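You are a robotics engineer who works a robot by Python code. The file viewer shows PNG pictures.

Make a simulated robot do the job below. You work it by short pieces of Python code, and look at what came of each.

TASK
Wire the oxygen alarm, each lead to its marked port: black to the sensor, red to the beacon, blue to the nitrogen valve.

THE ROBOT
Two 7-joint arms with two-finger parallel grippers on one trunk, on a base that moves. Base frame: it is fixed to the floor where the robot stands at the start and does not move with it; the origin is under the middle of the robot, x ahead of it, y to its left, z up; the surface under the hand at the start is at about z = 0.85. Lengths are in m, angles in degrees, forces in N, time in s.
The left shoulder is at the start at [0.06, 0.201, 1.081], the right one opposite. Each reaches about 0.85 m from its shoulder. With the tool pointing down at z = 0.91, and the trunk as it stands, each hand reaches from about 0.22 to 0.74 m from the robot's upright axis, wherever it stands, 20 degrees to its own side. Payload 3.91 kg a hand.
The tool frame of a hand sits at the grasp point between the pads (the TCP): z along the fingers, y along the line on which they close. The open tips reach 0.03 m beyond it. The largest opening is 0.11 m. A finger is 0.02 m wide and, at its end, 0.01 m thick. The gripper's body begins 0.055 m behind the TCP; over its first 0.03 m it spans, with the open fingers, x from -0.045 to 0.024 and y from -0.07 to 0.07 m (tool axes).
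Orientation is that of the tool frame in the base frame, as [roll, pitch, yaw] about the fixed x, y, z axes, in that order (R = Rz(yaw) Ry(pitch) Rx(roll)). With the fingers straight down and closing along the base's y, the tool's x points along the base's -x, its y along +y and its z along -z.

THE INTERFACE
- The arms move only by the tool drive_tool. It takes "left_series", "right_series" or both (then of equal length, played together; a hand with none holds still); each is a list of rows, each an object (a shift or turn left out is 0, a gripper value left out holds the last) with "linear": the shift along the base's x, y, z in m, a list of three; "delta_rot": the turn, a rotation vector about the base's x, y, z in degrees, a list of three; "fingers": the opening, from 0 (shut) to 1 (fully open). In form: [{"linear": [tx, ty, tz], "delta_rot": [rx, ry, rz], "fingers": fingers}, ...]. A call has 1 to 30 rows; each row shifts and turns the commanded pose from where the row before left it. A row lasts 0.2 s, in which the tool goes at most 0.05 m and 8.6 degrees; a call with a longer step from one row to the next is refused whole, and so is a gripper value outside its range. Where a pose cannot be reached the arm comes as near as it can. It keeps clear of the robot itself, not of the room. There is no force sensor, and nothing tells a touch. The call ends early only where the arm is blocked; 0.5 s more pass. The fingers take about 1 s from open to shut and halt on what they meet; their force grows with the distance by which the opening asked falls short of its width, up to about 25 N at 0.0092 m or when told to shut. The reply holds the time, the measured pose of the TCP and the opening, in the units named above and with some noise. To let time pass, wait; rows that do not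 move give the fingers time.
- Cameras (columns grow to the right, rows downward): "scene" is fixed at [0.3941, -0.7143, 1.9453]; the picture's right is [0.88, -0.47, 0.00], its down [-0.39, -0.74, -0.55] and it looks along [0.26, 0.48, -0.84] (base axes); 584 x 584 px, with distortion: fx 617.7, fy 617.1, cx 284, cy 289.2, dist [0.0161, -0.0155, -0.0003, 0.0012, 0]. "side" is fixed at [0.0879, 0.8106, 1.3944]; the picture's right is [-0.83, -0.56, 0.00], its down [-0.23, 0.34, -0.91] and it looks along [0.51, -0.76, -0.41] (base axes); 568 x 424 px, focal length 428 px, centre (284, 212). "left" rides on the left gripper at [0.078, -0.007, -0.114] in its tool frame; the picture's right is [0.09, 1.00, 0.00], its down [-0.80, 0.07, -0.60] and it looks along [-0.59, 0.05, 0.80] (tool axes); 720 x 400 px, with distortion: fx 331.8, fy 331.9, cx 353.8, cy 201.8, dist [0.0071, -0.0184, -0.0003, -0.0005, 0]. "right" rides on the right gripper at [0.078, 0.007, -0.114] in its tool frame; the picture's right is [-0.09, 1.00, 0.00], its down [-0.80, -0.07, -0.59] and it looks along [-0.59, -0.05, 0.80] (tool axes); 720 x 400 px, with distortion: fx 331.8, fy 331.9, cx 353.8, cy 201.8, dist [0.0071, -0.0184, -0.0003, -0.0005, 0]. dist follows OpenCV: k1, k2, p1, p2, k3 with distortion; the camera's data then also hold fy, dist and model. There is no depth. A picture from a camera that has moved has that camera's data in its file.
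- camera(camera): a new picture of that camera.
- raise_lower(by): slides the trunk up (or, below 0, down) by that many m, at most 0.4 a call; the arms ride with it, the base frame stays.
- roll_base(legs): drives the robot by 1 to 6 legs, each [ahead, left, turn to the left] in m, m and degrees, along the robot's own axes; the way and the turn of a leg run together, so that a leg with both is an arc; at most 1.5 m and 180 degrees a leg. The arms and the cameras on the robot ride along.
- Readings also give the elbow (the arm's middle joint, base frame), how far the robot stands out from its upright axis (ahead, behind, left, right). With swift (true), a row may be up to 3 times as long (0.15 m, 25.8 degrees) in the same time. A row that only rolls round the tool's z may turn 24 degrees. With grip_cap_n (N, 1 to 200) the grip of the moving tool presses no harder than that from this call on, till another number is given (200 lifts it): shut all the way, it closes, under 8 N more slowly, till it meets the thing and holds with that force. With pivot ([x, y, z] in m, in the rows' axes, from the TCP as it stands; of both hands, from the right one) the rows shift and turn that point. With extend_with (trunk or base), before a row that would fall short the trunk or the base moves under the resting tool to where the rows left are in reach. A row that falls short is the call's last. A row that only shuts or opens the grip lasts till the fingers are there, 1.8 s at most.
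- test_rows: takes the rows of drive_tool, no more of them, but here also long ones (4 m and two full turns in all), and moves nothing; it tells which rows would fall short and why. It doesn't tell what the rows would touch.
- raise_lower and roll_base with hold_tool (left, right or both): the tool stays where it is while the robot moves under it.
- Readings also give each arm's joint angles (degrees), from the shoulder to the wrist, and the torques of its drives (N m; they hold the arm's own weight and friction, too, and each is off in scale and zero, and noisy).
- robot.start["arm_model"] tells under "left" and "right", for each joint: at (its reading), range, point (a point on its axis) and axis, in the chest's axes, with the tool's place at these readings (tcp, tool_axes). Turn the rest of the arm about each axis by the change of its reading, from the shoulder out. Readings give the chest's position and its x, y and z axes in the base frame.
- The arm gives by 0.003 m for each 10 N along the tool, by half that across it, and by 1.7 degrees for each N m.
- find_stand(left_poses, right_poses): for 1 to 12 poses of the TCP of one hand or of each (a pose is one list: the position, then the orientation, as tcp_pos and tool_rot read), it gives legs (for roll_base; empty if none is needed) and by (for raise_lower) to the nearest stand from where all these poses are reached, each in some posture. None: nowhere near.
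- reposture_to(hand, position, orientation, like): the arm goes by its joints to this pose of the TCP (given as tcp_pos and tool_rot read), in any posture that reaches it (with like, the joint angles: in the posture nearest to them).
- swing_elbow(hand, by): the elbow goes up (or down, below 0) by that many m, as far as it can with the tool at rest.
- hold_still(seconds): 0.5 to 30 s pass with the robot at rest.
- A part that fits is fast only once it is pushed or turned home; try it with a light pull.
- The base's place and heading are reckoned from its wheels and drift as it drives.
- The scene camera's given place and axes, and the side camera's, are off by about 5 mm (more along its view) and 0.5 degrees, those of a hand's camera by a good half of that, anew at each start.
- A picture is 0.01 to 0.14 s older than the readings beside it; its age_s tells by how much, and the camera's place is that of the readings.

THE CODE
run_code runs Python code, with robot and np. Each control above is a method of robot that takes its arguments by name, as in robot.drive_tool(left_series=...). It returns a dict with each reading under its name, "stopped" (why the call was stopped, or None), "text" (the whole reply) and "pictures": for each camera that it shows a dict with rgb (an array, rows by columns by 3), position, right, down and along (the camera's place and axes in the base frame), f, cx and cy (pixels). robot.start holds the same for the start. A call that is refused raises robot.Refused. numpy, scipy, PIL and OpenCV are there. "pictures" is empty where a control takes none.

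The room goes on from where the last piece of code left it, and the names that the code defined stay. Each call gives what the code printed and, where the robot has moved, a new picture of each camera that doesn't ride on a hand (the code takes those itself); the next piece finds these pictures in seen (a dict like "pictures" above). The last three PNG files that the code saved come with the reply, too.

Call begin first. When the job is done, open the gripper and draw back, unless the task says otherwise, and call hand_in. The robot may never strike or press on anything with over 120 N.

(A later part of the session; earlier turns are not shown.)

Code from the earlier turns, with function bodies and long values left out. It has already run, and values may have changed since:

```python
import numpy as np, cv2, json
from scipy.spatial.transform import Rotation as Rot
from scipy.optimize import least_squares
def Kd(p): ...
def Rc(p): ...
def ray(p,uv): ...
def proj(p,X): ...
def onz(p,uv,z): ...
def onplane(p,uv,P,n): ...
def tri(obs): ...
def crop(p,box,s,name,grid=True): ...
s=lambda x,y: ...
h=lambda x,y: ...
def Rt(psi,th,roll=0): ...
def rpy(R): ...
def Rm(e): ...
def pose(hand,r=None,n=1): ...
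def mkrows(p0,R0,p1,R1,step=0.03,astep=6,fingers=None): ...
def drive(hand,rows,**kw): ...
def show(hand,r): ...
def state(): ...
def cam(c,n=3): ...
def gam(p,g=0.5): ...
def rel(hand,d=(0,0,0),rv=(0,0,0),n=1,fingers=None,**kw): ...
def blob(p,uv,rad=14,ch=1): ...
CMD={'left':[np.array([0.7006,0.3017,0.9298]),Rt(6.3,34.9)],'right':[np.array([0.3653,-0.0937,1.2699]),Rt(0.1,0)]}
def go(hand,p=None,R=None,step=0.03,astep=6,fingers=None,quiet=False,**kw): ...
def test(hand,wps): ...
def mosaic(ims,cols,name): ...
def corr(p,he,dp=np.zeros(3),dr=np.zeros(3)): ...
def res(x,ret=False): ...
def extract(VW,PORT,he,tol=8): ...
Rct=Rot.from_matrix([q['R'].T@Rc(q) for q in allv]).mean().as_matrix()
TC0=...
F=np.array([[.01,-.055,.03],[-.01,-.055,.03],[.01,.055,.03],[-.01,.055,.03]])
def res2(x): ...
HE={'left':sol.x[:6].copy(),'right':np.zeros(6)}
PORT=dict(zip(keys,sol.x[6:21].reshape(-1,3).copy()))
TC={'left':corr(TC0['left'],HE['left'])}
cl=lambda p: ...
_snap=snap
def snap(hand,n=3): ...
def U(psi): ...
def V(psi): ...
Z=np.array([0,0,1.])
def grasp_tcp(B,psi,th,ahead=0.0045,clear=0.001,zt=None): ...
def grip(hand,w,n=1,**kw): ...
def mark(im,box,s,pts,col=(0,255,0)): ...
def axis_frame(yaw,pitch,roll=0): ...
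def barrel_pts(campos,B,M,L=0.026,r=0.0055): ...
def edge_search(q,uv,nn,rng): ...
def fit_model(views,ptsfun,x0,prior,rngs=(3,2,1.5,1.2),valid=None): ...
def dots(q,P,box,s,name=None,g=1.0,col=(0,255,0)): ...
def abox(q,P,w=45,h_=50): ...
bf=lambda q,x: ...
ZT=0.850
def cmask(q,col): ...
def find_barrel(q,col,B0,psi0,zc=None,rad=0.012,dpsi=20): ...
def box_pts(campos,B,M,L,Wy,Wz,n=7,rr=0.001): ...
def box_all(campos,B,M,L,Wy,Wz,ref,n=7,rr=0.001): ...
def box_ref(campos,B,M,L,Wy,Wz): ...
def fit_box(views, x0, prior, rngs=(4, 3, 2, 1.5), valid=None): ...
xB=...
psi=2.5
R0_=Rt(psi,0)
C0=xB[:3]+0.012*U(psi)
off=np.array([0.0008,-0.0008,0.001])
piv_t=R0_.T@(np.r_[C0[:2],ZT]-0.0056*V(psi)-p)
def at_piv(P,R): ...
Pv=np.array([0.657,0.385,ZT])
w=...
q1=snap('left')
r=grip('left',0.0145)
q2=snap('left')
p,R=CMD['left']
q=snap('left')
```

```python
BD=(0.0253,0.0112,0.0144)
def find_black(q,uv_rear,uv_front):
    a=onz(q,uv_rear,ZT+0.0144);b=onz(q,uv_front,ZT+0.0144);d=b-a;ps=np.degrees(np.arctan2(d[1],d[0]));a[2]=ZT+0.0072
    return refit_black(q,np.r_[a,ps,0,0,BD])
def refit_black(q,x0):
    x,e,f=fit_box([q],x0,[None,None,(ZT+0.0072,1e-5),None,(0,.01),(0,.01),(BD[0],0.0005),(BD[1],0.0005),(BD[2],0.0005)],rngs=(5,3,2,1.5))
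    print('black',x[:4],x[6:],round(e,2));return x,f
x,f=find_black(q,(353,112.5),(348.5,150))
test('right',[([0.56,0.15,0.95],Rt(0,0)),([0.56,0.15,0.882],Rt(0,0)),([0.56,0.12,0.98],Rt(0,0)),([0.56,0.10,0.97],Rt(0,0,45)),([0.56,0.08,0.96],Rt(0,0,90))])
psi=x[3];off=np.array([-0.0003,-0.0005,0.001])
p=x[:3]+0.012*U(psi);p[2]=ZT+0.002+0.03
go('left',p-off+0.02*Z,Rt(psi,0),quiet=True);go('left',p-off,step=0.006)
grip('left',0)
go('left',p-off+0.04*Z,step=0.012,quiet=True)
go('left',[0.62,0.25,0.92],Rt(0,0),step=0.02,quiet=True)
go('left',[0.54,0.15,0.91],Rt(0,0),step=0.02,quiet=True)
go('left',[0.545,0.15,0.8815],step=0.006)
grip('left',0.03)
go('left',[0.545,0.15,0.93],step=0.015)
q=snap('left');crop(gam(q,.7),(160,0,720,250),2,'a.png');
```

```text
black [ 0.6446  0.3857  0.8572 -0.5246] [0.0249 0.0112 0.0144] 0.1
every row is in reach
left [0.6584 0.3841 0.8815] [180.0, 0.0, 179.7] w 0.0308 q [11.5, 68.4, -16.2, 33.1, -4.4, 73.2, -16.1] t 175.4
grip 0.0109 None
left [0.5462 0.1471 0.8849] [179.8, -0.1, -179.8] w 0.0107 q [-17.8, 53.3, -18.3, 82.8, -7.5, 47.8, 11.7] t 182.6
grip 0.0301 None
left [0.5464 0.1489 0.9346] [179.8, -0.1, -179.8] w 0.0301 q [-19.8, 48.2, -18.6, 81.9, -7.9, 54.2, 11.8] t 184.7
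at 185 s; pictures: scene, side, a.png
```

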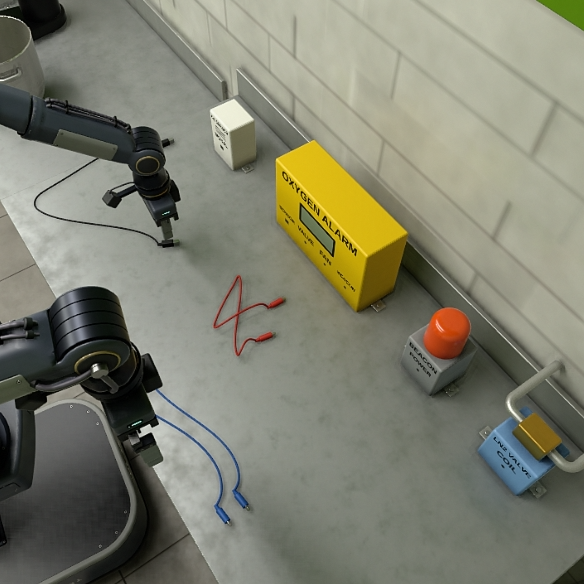

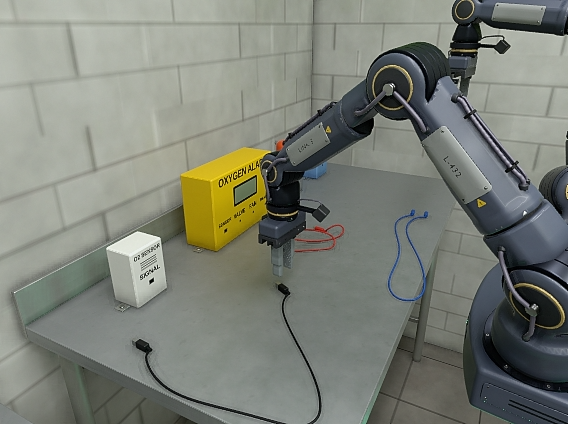

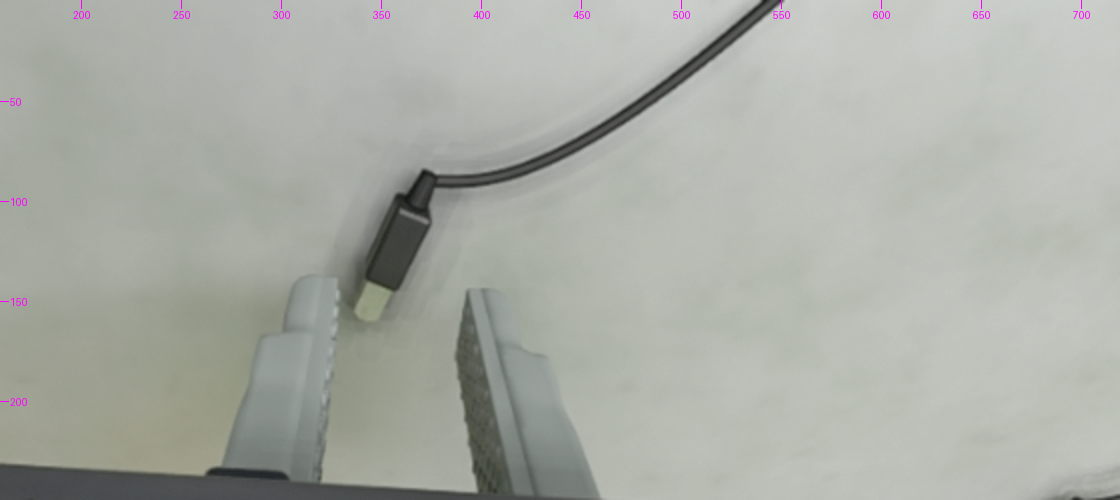

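```python
xB,f=find_black(q,(366,107.5),(348.5,141.5))
go('left',[0.55,0.42,1.05],Rt(0,15))
go('right',[0.50,-0.10,1.05],Rt(-10,0),quiet=True)
psi=xB[3];pn=xB[:3]+(BD[0]+0.012)*U(psi)
test('right',[(np.r_[pn[:2],0.93],Rt(psi,0)),(np.r_[pn[:2],0.881],Rt(psi,0))])
go('right',np.r_[pn[:2],0.93],Rt(psi,0))
qr=snap('right',4)
a=crop(qr,(200,120,270,200),8,None);b=crop(qr,(440,110,510,190),8,None);mosaic([a,b],2,'a.png')
crop(gam(qr,.7),(260,20,480,200),5,'b.png');
```

```text
black [  0.5332   0.1536   0.8572 -18.4763] [0.0249 0.0111 0.0146] 0.08
left [0.553  0.4173 1.0526] [179.8, 15.0, -179.9] w 0.0301 q [6.6, 28.3, -18.0, 75.0, -5.2, 56.3, -21.3] t 187.8
every row is in reach
right [0.5665 0.1438 0.9293] [-179.7, -0.2, 161.3] w 0.1098 q [-37.6, 78.0, -11.0, 38.8, -6.0, 75.2, 55.1] t 193.7
at 194 s; pictures: scene, side, a.png, b.png
```

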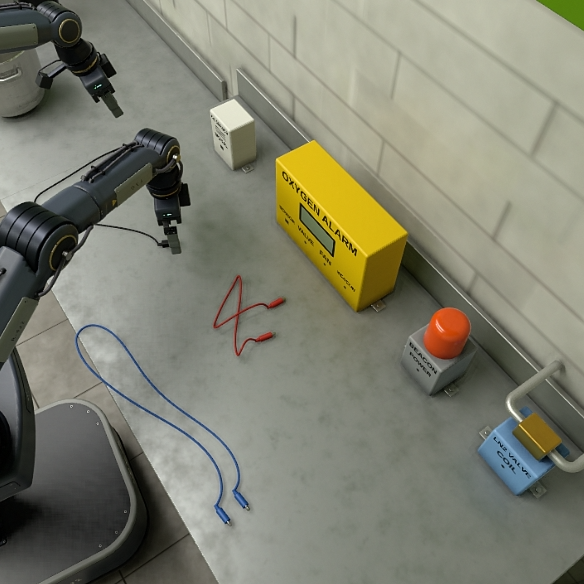

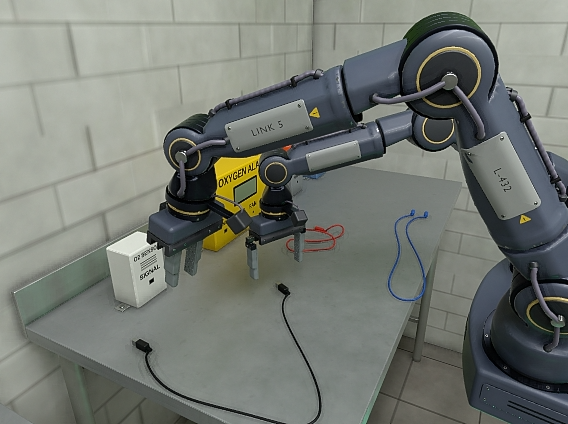

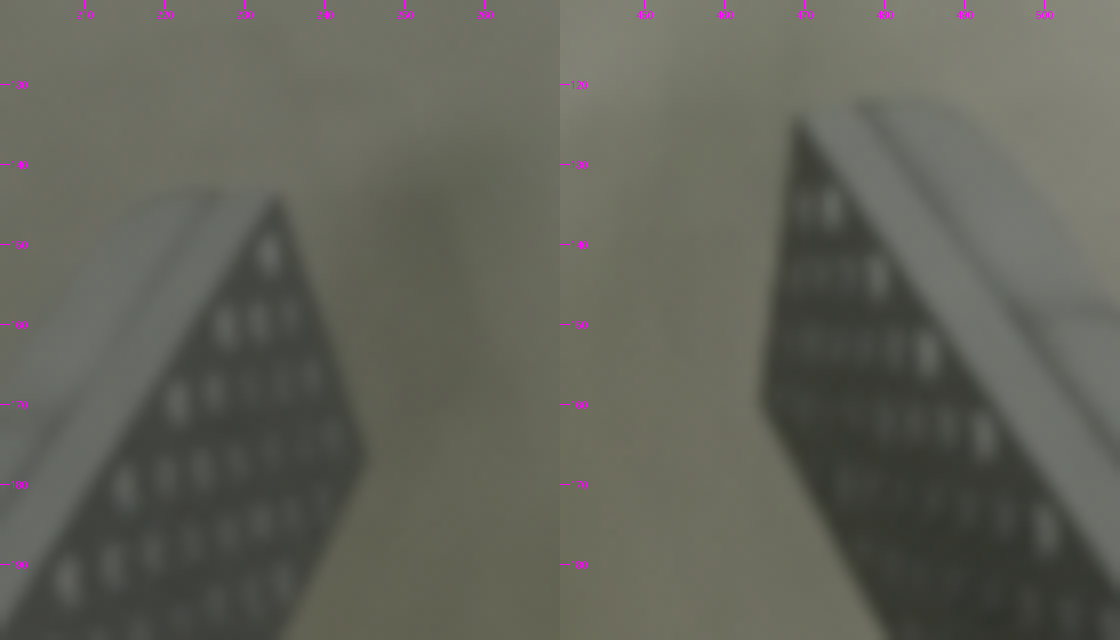

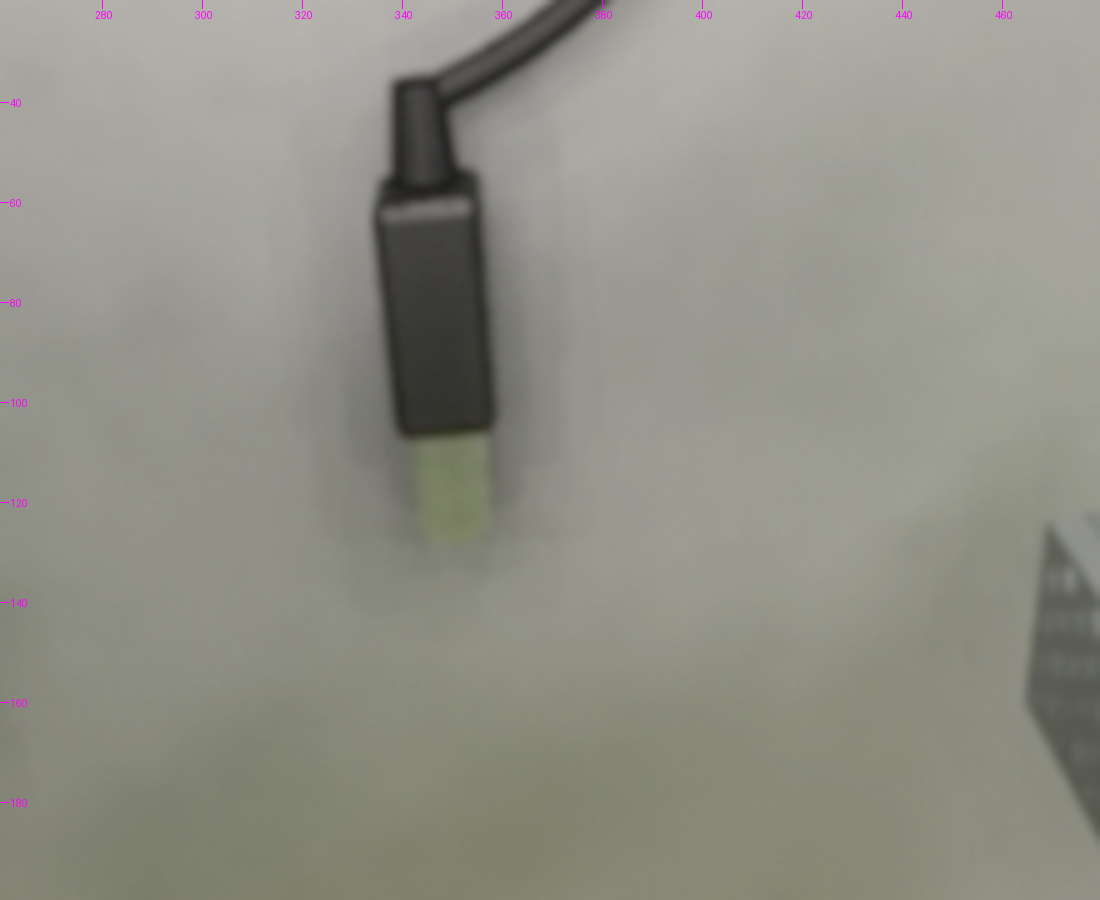

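```python
Rr=qr['R'].T@Rc(qr['raw']);print(Rr,qr['R'].T@(qr['raw']['position']-qr['tcp']))
Mi=np.diag([1,-1,1.]);Rr=Mi@Rct@np.diag([-1,1,1.]);print(Rr)
TC0['right']=dict(TC0['left'],position=TC0['left']['position']*[1,-1,1],right=Rr[:,0],down=Rr[:,1],along=Rr[:,2])
Fr=np.array([(234.2,143.3),(245.5,177),(468.8,123),(464.3,159.5)])
so=least_squares(lambda h_:np.r_[((proj(corr(TC0['right'],h_),F)-Fr)/0.7).ravel(),h_[:3]/0.003,h_[3:]/0.005],np.zeros(6),x_scale=0.001)
HE['right']=so.x;TC['right']=corr(TC0['right'],so.x);print(so.x[:3]*1000,np.degrees(so.x[3:]),so.fun[:8]*.7)
def snap(hand,n=3):
    p=_snap(hand,n);T0=TC0[hand];T=TC[hand]
    R2=Rc(p)@Rc(T0).T;R=Rot.from_matrix([p['R'],R2]).mean().as_matrix()
    t=(p['tcp']+p['position']-R@T0['position'])/2
    q=dict(p);M=R@Rc(T);q['position']=t+R@T['position'];q['right'],q['down'],q['along']=M.T;q['tcp']=t;q['R']=R;q['hand']=hand;q['cmd']=CMD[hand][0].copy();q['cmdR']=CMD[hand][1].copy()
    return q
qr=snap('right',4)
x,f=find_black(qr,(344,60.5),(349,106.5));print(qr['tcp']-qr['cmd'])
psi=x[3];off=qr['tcp']-qr['cmd']
p=x[:3]+(BD[0]+0.012)*U(psi);p[2]=ZT+0.0015+0.03
go('right',p-off+0.012*Z,Rt(psi,0),step=0.01,fingers=0.25)
qr=snap('right',4);x,f=refit_black(qr,x);print(qr['tcp']-qr['cmd'])
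dots(qr,f(qr,x)[0],(280,60,420,200),7,'a.png',0.7);
```

```text
[[-0.0882 -0.8017 -0.5912]
 [ 0.9961 -0.0706 -0.0529]
 [ 0.0007 -0.5936  0.8048]] [ 0.078   0.0057 -0.1119]
[[-0.0877 -0.801  -0.5922]
 [ 0.9961 -0.0706 -0.0521]
 [-0.     -0.5945  0.8041]]
[1.2242 1.5824 1.8838] [-0.1238  0.0237  0.1933] [-0.1316 -1.0071  0.5096  0.7733 -0.0676 -0.623  -0.25    1.0138]
black [  0.5343   0.1534   0.8572 -19.264 ] [0.0244 0.0111 0.0144] 0.09
[-0.002   0.0013 -0.0017]
right [0.5711 0.1387 0.8929] [-179.7, 0.2, 160.8] w 0.0272 q [-36.3, 81.0, -11.3, 39.0, -6.1, 71.5, 55.1] t 196.2
black [  0.5339   0.1523   0.8572 -18.9822] [0.0246 0.011  0.0144] 0.02
[ 0.0002 -0.0011 -0.0023]
at 197 s; pictures: scene, side, a.png
```

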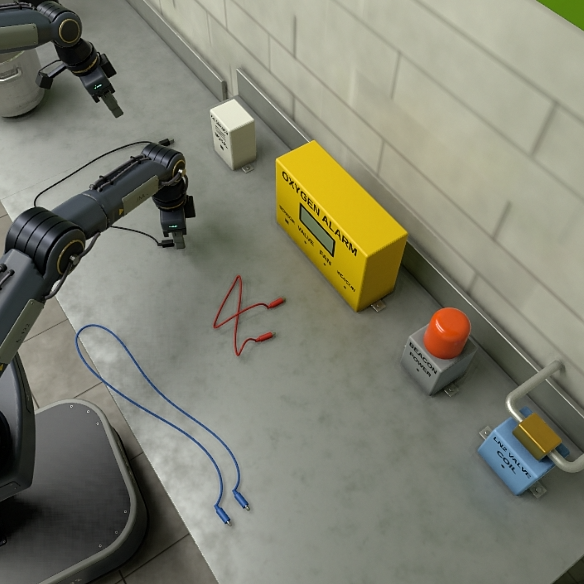

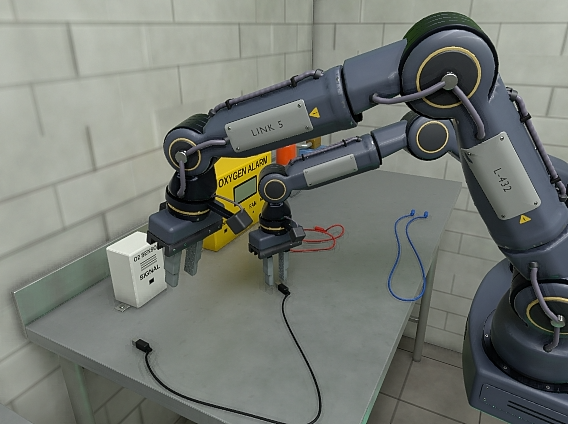

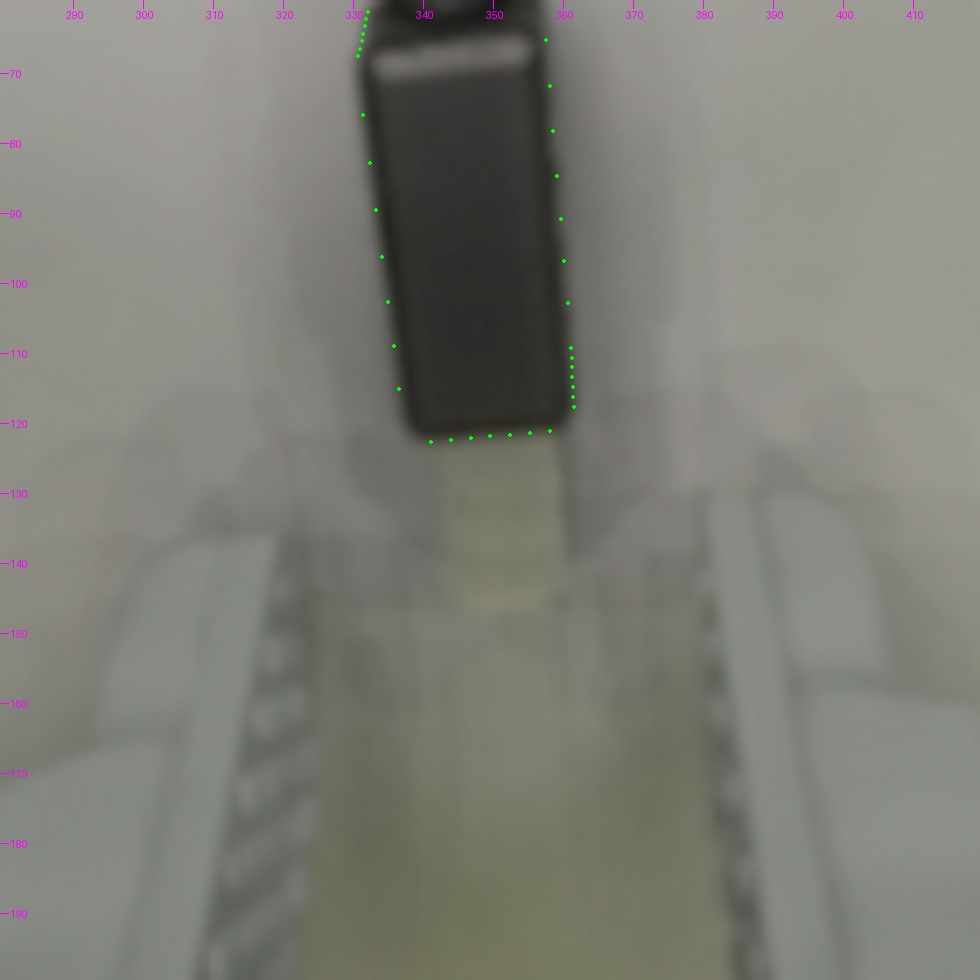

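```python
psi=x[3];off=np.array([-0.0004,-0.0003,-0.0021])
p=x[:3]+(x[6]+0.0115)*U(psi);p[2]=ZT+0.0015+0.03
r=go('right',p-off,Rt(psi,0),step=0.005);print(r['right_joint torques'])
q0=snap('right');grip('right',0);q1=snap('right')
go('right',p-off+0.04*Z,step=0.01)
q2=snap('right')
mosaic([crop(gam(q,.7),(300,40,400,190),5,None) for q in(q0,q1,q2)],3,'a.png')
test('right',[([0.58,0.12,0.98],Rt(0,0)),([0.58,0.11,0.97],Rt(0,0,45)),([0.58,0.10,0.96],Rt(0,0,90))])
```

```text
right [0.5672 0.1419 0.8831] [-179.7, 0.2, 160.8] w 0.0272 q [-36.5, 81.4, -11.3, 40.3, -6.1, 69.9, 55.5] t 197.7
[-9.04, -19.05, 0.62, -4.34, -0.1, -0.03, -0.02]
grip 0.0073 None
right [0.5689 0.1423 0.9223] [179.9, 0.2, 160.7] w 0.0073 q [-37.4, 78.1, -11.2, 39.7, -6.0, 73.5, 55.4] t 201.0
every row is in reach
at 201 s; pictures: scene, side, a.png
```

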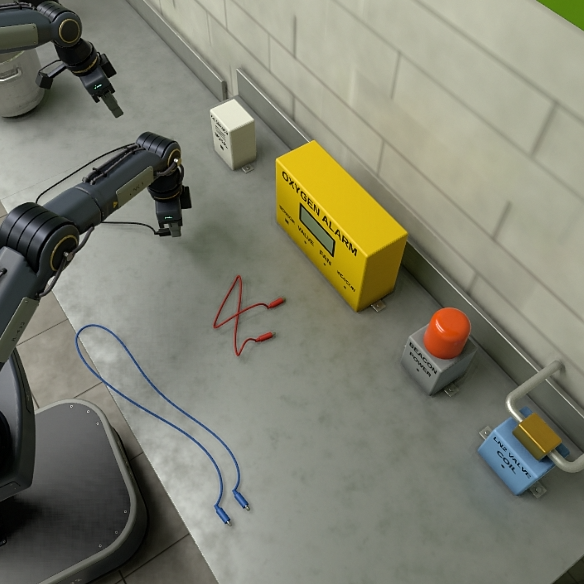

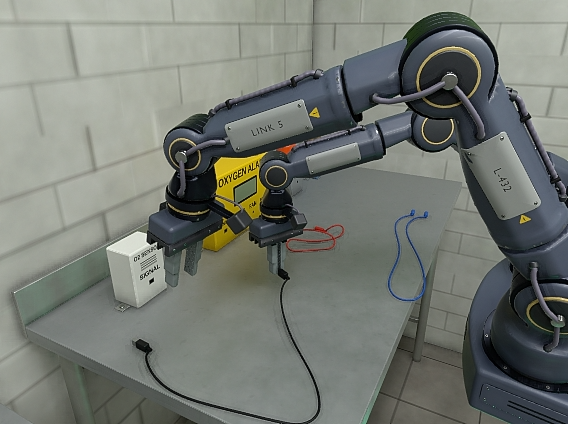

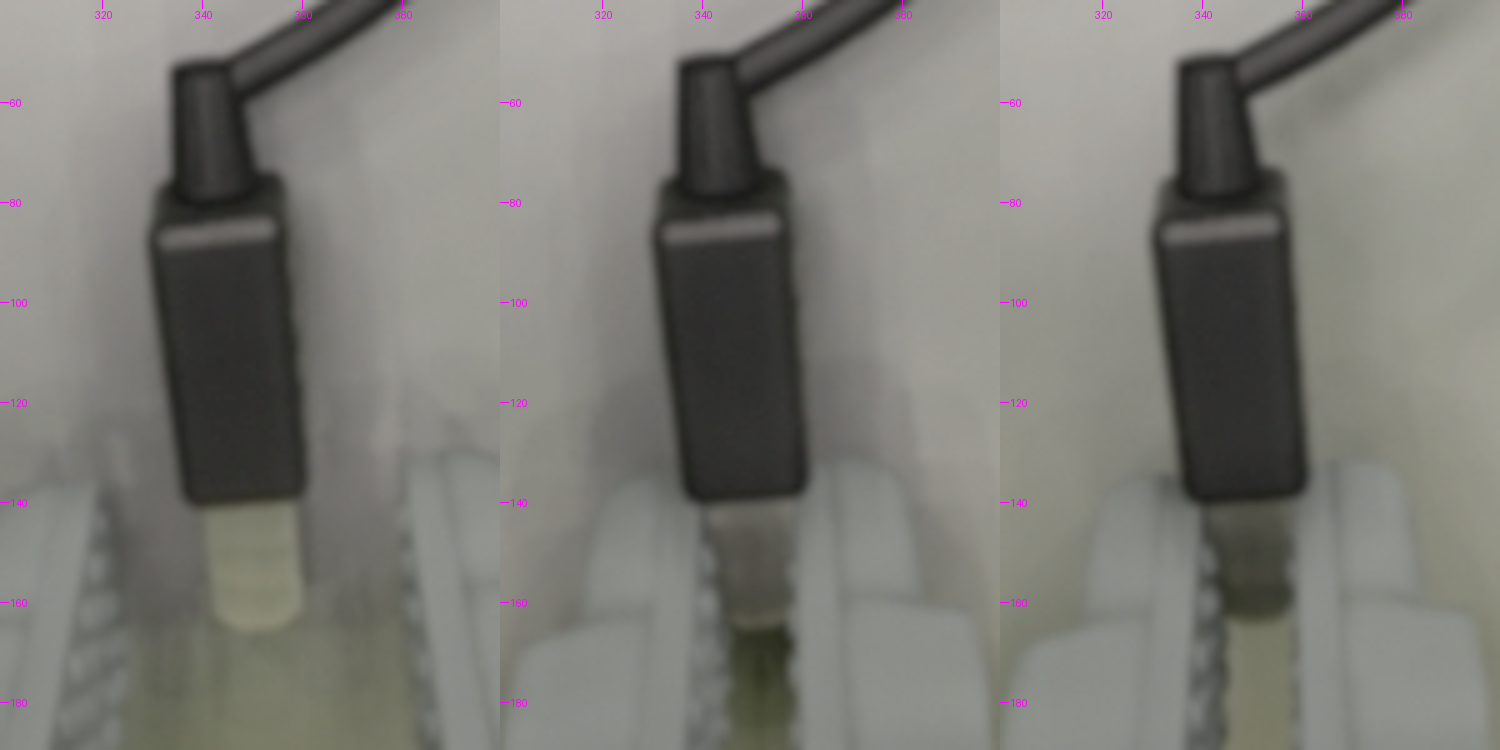

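```python
xx,f=refit_black(q0,x)
Bt_r=q0['R'].T@(xx[:3]-q0['tcp']);Bt_r[1]=0;print(Bt_r)
for w in [([0.58,0.13,0.98],Rt(0,0)),([0.58,0.12,0.99],Rt(0,0,45)),([0.58,0.11,0.98],Rt(0,0,90))]:
    r=go('right',*w,astep=5);print(r['right_elbow'])
q3=snap('right');crop(gam(q3,.7),(160,0,720,250),2,'a.png');
```

```text
black [  0.5343   0.1528   0.8572 -18.8717] [0.0245 0.011  0.0145] 0.08
[0.0357 0.     0.0256]
right [0.5781 0.1294 0.9797] [-179.9, 0.2, 179.7] w 0.0073 q [-36.2, 74.9, -8.4, 34.6, -8.8, 81.7, 35.7] t 202.7
[0.3214, -0.05, 1.2295]
right [0.5801 0.1197 0.9904] [135.0, -0.1, 179.7] w 0.0073 q [-11.4, 61.0, 16.2, 64.8, 13.0, 47.6, 10.3] t 205.0
[0.3492, -0.2053, 1.2558]
right [0.5799 0.1093 0.9811] [90.2, 0.0, 179.9] w 0.0073 q [17.5, 82.1, 48.5, 68.6, 30.5, 46.2, -28.5] t 207.4
[0.379, -0.3136, 1.0916]
at 208 s; pictures: scene, side, a.png
```

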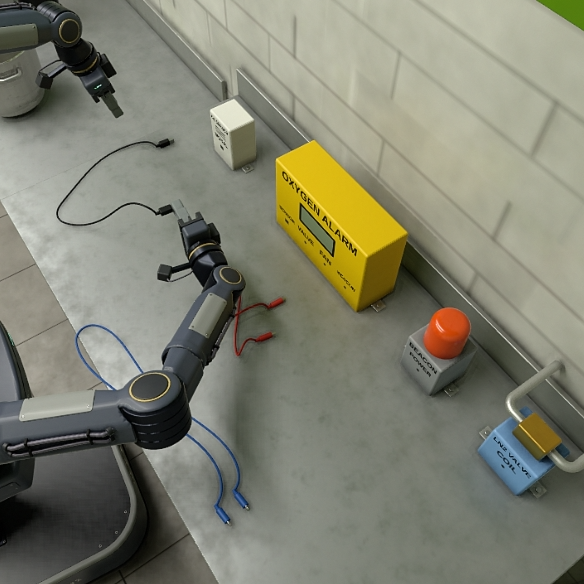

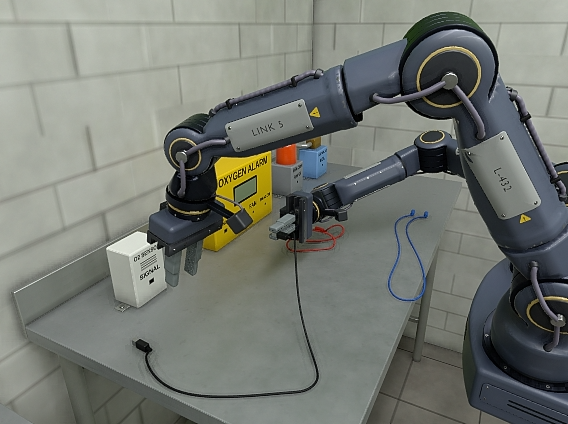

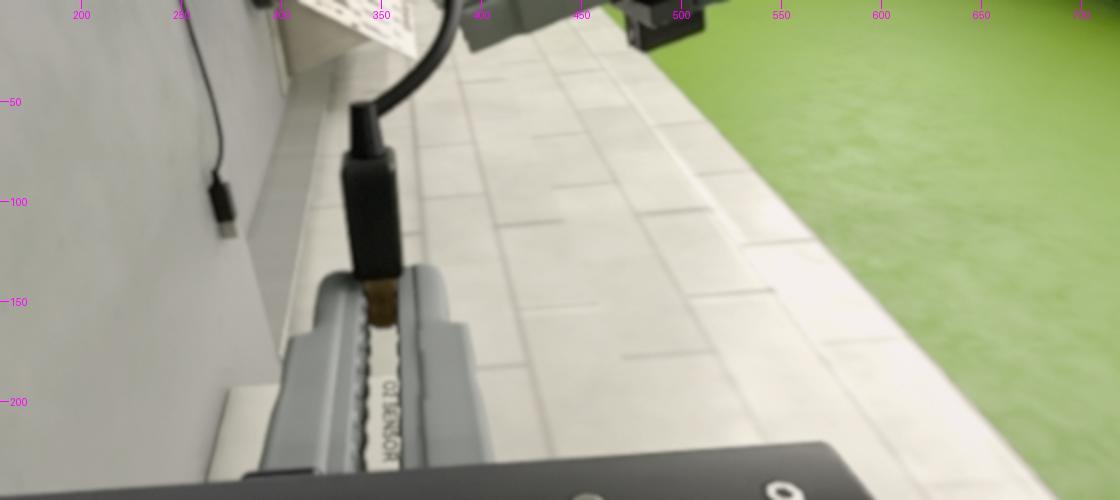

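```python
TH=27
Bw=q3['tcp']+q3['R']@Bt_r;print(Bw)
def air_tcp(B,psi,th,front=0.0205,dz=-0.001):
    R=Rt(psi,th);return B+front*U(psi)+dz*Z-R@np.array([-0.01,0,0.03]),R
p,R=air_tcp(Bw,0,TH)
test('left',[(p-0.06*R[:,2]+[0,0.05,0.02],R),(p-0.035*R[:,2],R),(p,R)])
go('left',p-0.06*R[:,2]+[0,0.05,0.02],R,fingers=0.32,quiet=True)
go('left',p-0.035*R[:,2],R,step=0.015)
ql=snap('left');qr=snap('right')
BF=(0.0248,0.0144,0.0111)
x,e,f=fit_box([ql],np.r_[Bw,0,0,0,BF],[None,None,(Bw[2],0.002),(0,1),(0,1),(0,0.5),(BF[0],.0003),(BF[1],.0002),(BF[2],.0002)],rngs=(6,4,2,1.5));print(x,e,ql['tcp']-ql['cmd'])
dots(ql,f(ql,x)[0],(280,60,440,220),6,'a.png',0.7);crop(gam(qr,.7),(260,0,560,250),4,'b.png');
```

```text
[0.5445 0.1339 0.9808]
every row is in reach
left [0.5263 0.132  1.0335] [179.9, 27.1, -179.7] w 0.0352 q [-35.5, 27.7, -24.1, 104.0, -28.2, 31.1, 33.3] t 211.7
[ 0.5435  0.134   0.9804  0.8822  0.1669 -0.2119  0.0249  0.0141  0.0111] 0.10757671069787828 [-0.0003 -0.002   0.0007]
at 213 s; pictures: scene, side, a.png, b.png
```

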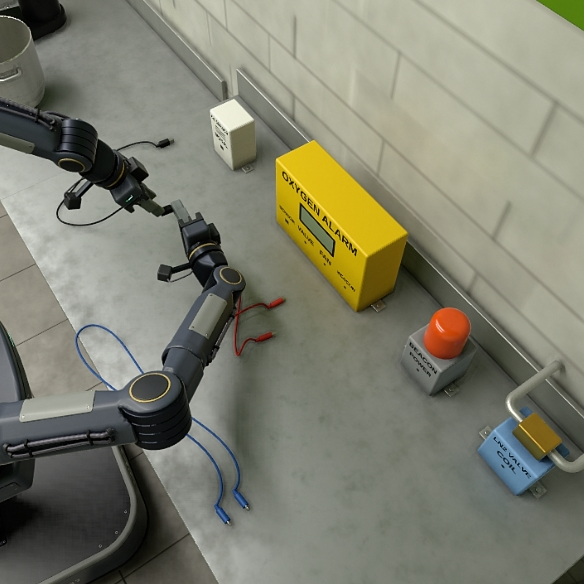

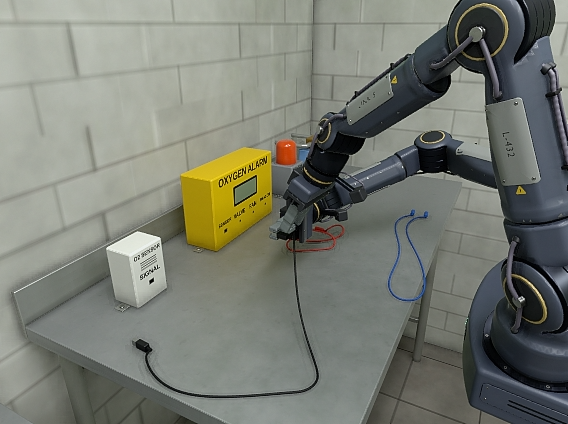

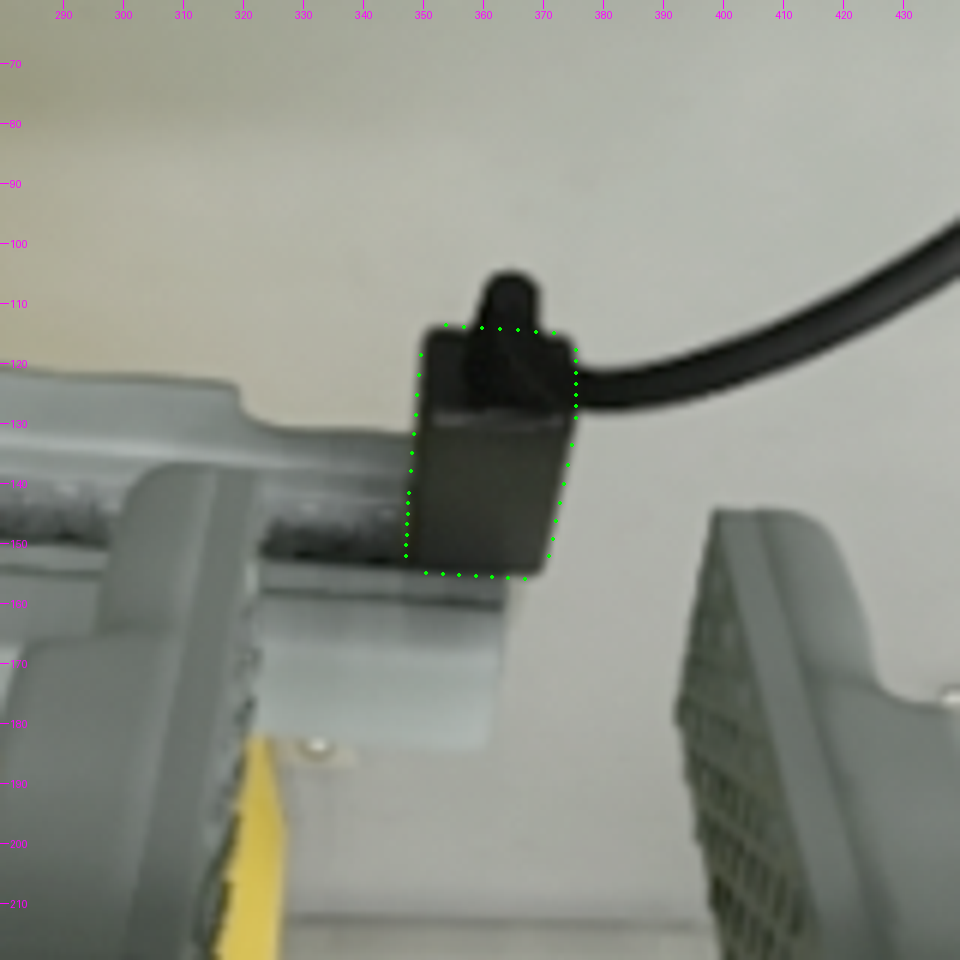

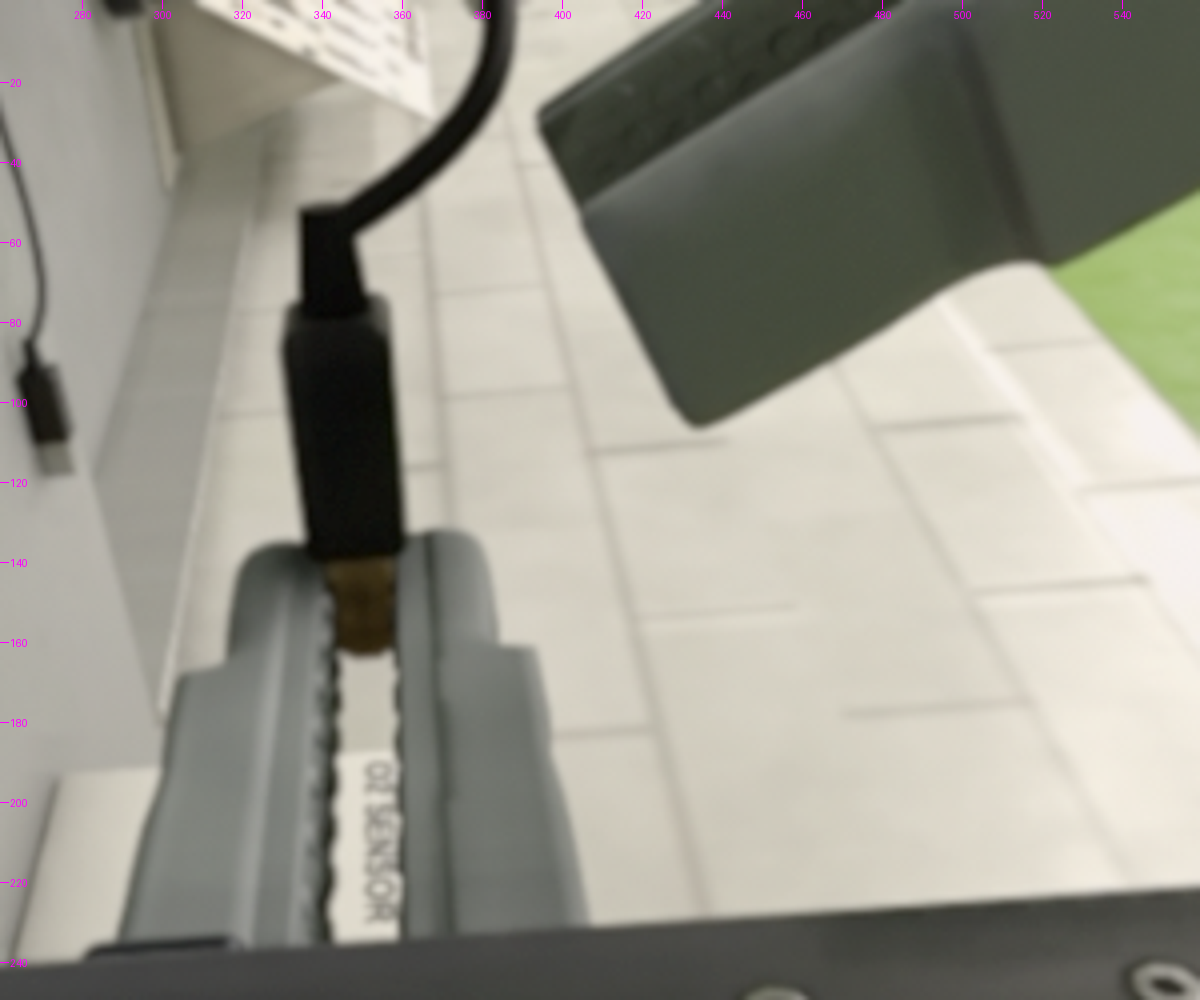

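```python
def in_tool(q,X): return q['R'].T@(np.array(X)-q['tcp'])
pr=lambda z:[None,None,(z,0.002),(0,1),(0,1),(0,0.5),(BF[0],.0003),(BF[1],.0002),(BF[2],.0002)]
off=ql['tcp']-ql['cmd']
p,R=air_tcp(x[:3],0.5,TH)
go('left',p-off-0.010*R[:,2],R,step=0.008)
go('left',p-off,R,step=0.005)
ql=snap('left');qr=snap('right')
x,e,f=fit_box([ql],x,pr(x[2]),rngs=(5,3,2,1.5));print(x,e,ql['tcp']-ql['cmd'])
print('target-now',(air_tcp(x[:3],0.5,TH)[0]-ql['tcp'])*1000)
dots(ql,f(ql,x)[0],(280,90,440,230),6,'a.png',0.7);crop(gam(qr,.7),(280,20,480,200),5,'b.png');
```

```text
left [0.5391 0.1362 1.0084] [179.9, 27.1, -179.7] w 0.0352 q [-33.0, 31.2, -23.9, 103.5, -27.8, 27.3, 32.8] t 213.8
left [0.5412 0.1345 1.0019] [179.9, 27.1, -179.7] w 0.0352 q [-32.3, 32.6, -23.8, 103.0, -27.7, 26.2, 32.7] t 214.7
[0.5435 0.134  0.9801 0.7759 0.223  0.094  0.0249 0.0142 0.0111] 0.19317559508625468 [ 0.     -0.001   0.0014]
target-now [-0.2536 -0.9805 -1.0024]
at 216 s; pictures: scene, side, a.png, b.png
```

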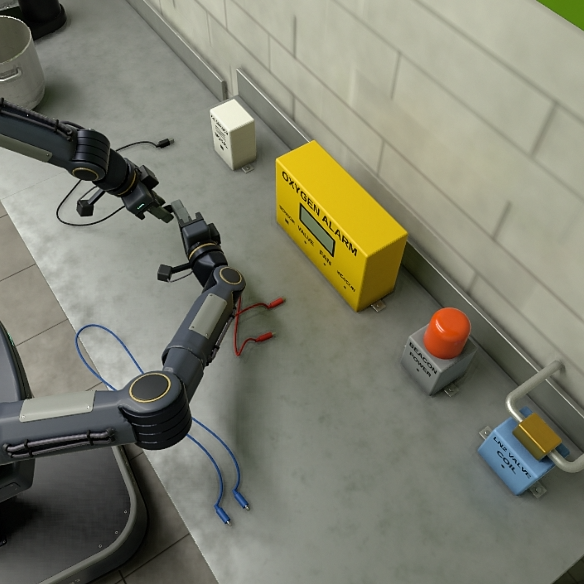

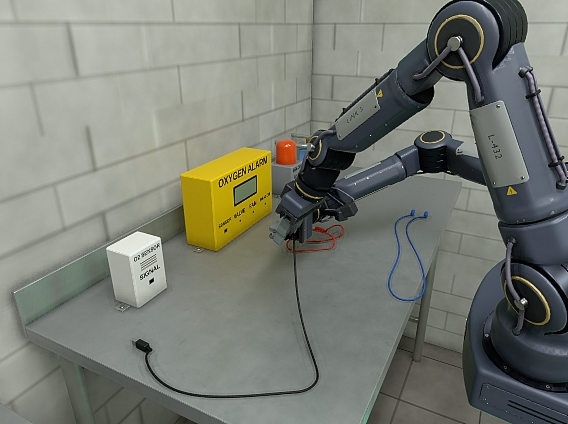

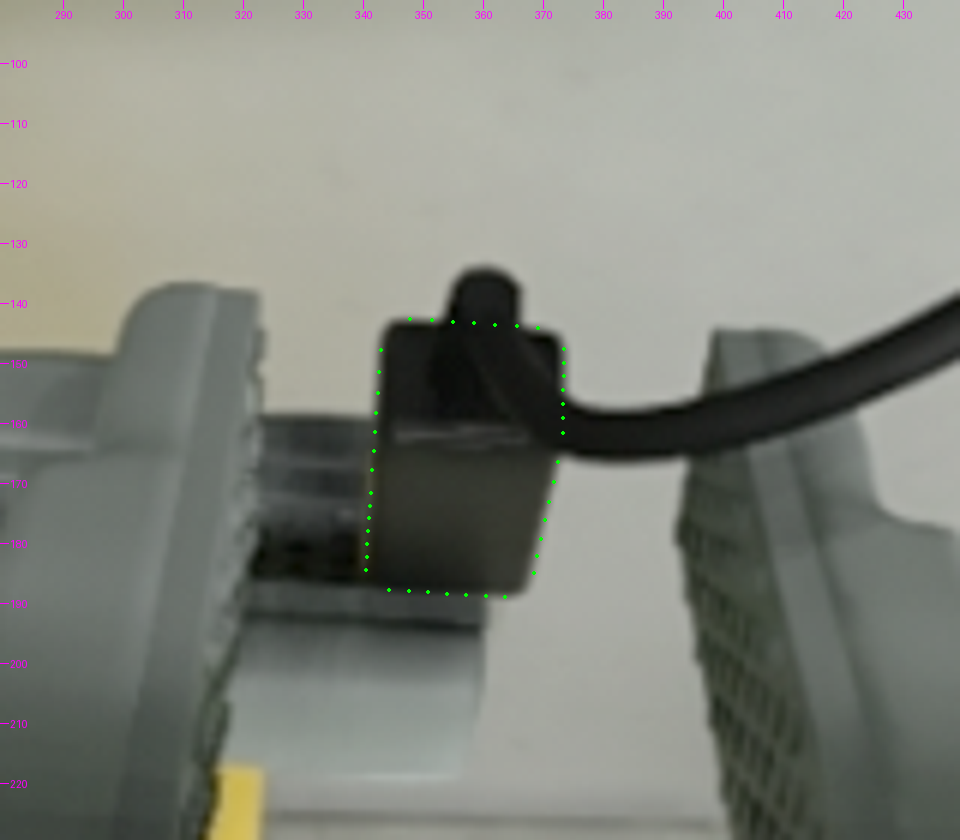

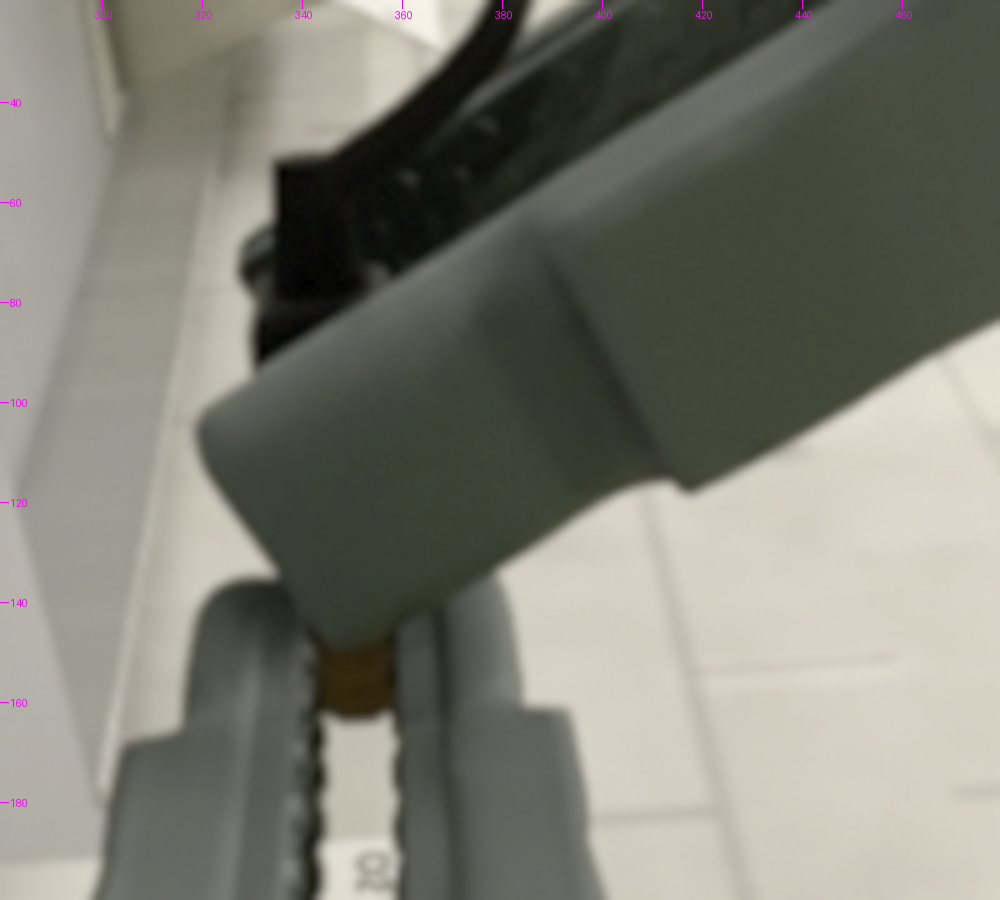

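```python
go('left',CMD['left'][0]+[0,-0.0009,0],quiet=True)
ql0=snap('left');x,e,f=fit_box([ql0],x,pr(x[2]),rngs=(3,2,1.5));print('target-now',(air_tcp(x[:3],0.5,TH)[0]-ql0['tcp'])*1000)
grip('left',0)
ql1=snap('left');qr1=snap('right')
grip('right',0.03)
pR,RR=CMD['right']
go('right',pR-0.05*RR[:,2]+0.004*U(0),step=0.01)
ql2=snap('left');qr2=snap('right')
mosaic([crop(gam(q,.7),(315,120,405,220),6,None) for q in(ql0,ql1,ql2)],3,'a.png')
crop(gam(qr2,.7),(290,0,430,150),7,'b.png');
```

```text
target-now [-0.2061  0.8754 -1.3803]
grip 0.0139 None
grip 0.0299 None
right [0.5845 0.0603 0.9812] [90.3, -0.1, 180.0] w 0.0299 q [22.3, 79.1, 47.5, 69.9, 29.7, 50.7, -27.7] t 221.6
at 223 s; pictures: scene, side, a.png, b.png
```

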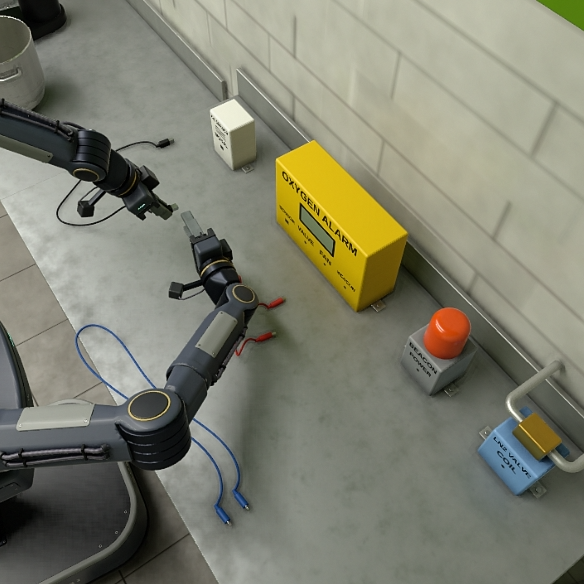

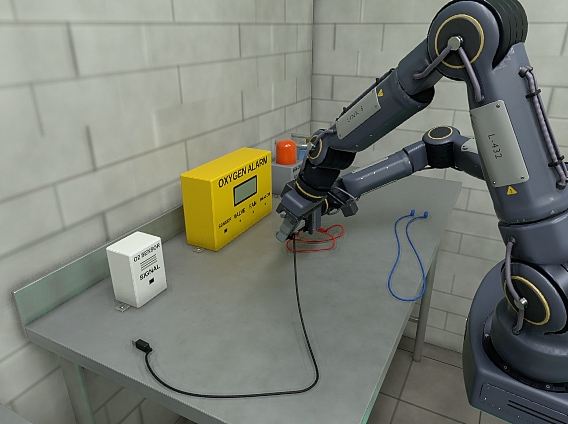

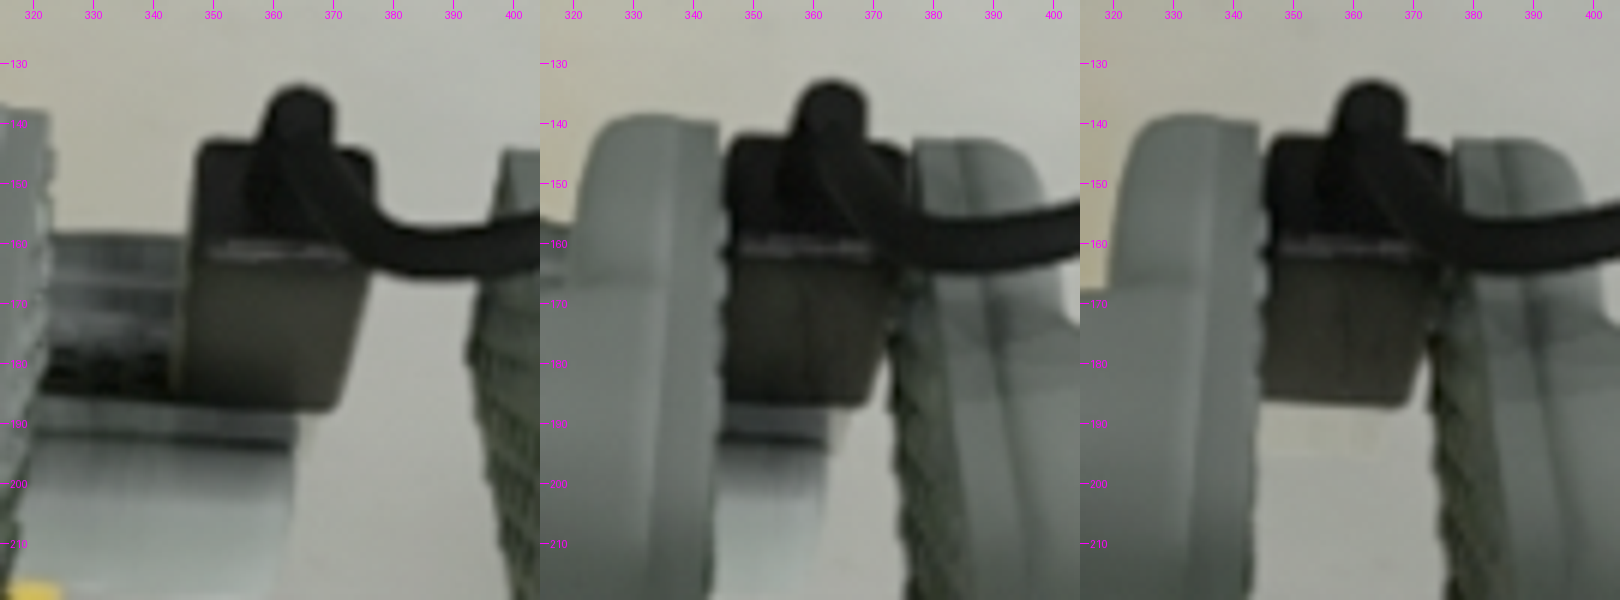

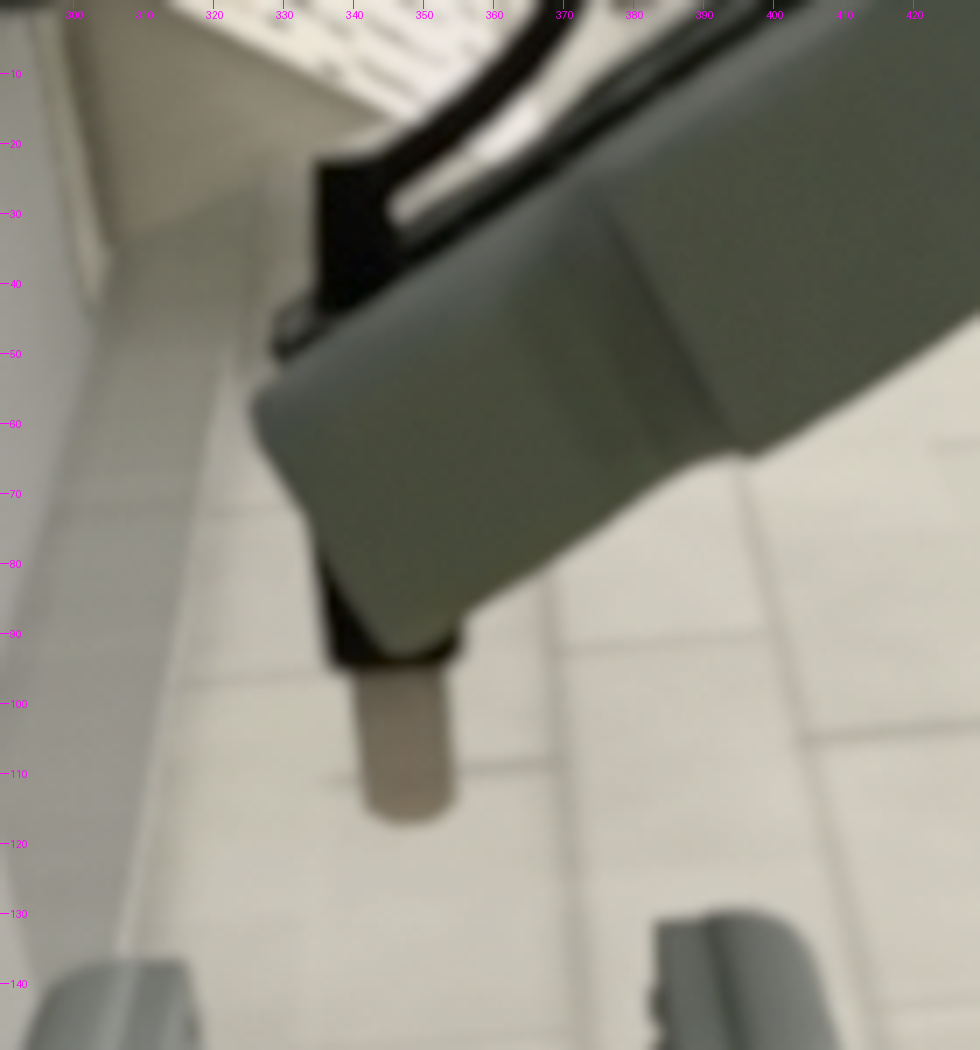

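```python
Bt=in_tool(ql0,x[:3]);print(Bt);Bt[1]=0
Bw=ql2['tcp']+ql2['R']@Bt
pts=[onplane(qr2,u,Bw-[0,0.0058,0],np.array([0,1.,0])) for u in[(347.5,117.3),(346.5,95),(340,97),(352.7,96)]];print((np.array(pts)-Bw)*1000)
go('right',[0.54,-0.10,1.05],Rt(0,0,60),quiet=True)
go('right',[0.42,-0.36,1.15],Rt(0,0),quiet=True)
PSI=6.7;NL=0.0140
Tt=Bt+Rt(0,TH).T@np.array([0.0249+NL,0,0]);print('tip in tool',Tt)
def tip_to(P,gap,Tt,R=None,psi=None):
    R=Rt(PSI,TH) if R is None else R
    return np.array(P)-gap*U(PSI if psi is None else psi)-R@Tt,R
w=[tip_to(PORT['AS']+0.03*Z,0.06,Tt),tip_to(PORT['AS'],0.03,Tt),tip_to(PORT['AS'],-0.016,Tt)]
test('left',w)
go('left',*w[0],step=0.02);go('left',*tip_to(PORT['AS']-0.003*Z,0.02,Tt),step=0.01)
q=snap('left');crop(q,(300,120,420,240),8,'a.png');print(proj(q,PORT['AS']),q['tcp']-q['cmd'])
```

```text
[0.0086 0.0009 0.0209]
[[37.3866 -5.8    -0.5422]
 [24.6099 -5.8     0.2389]
 [25.3846 -5.8    -3.4391]
 [25.4674 -5.8     3.5713]]
tip in tool [-0.026   0.      0.0386]
every row is in reach
left [0.6977 0.0425 0.9469] [-179.9, 27.0, -173.4] w 0.0139 q [-26.2, 64.9, -18.3, 57.3, -19.8, 41.5, 35.6] t 230.9
left [0.7363 0.046  0.9142] [-179.9, 27.0, -173.4] w 0.0139 q [-21.3, 73.6, -16.5, 43.5, -18.7, 45.0, 32.2] t 232.5
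[353.5547 210.6282] [-0.     -0.0014  0.0009]
at 233 s; pictures: scene, side, a.png
```

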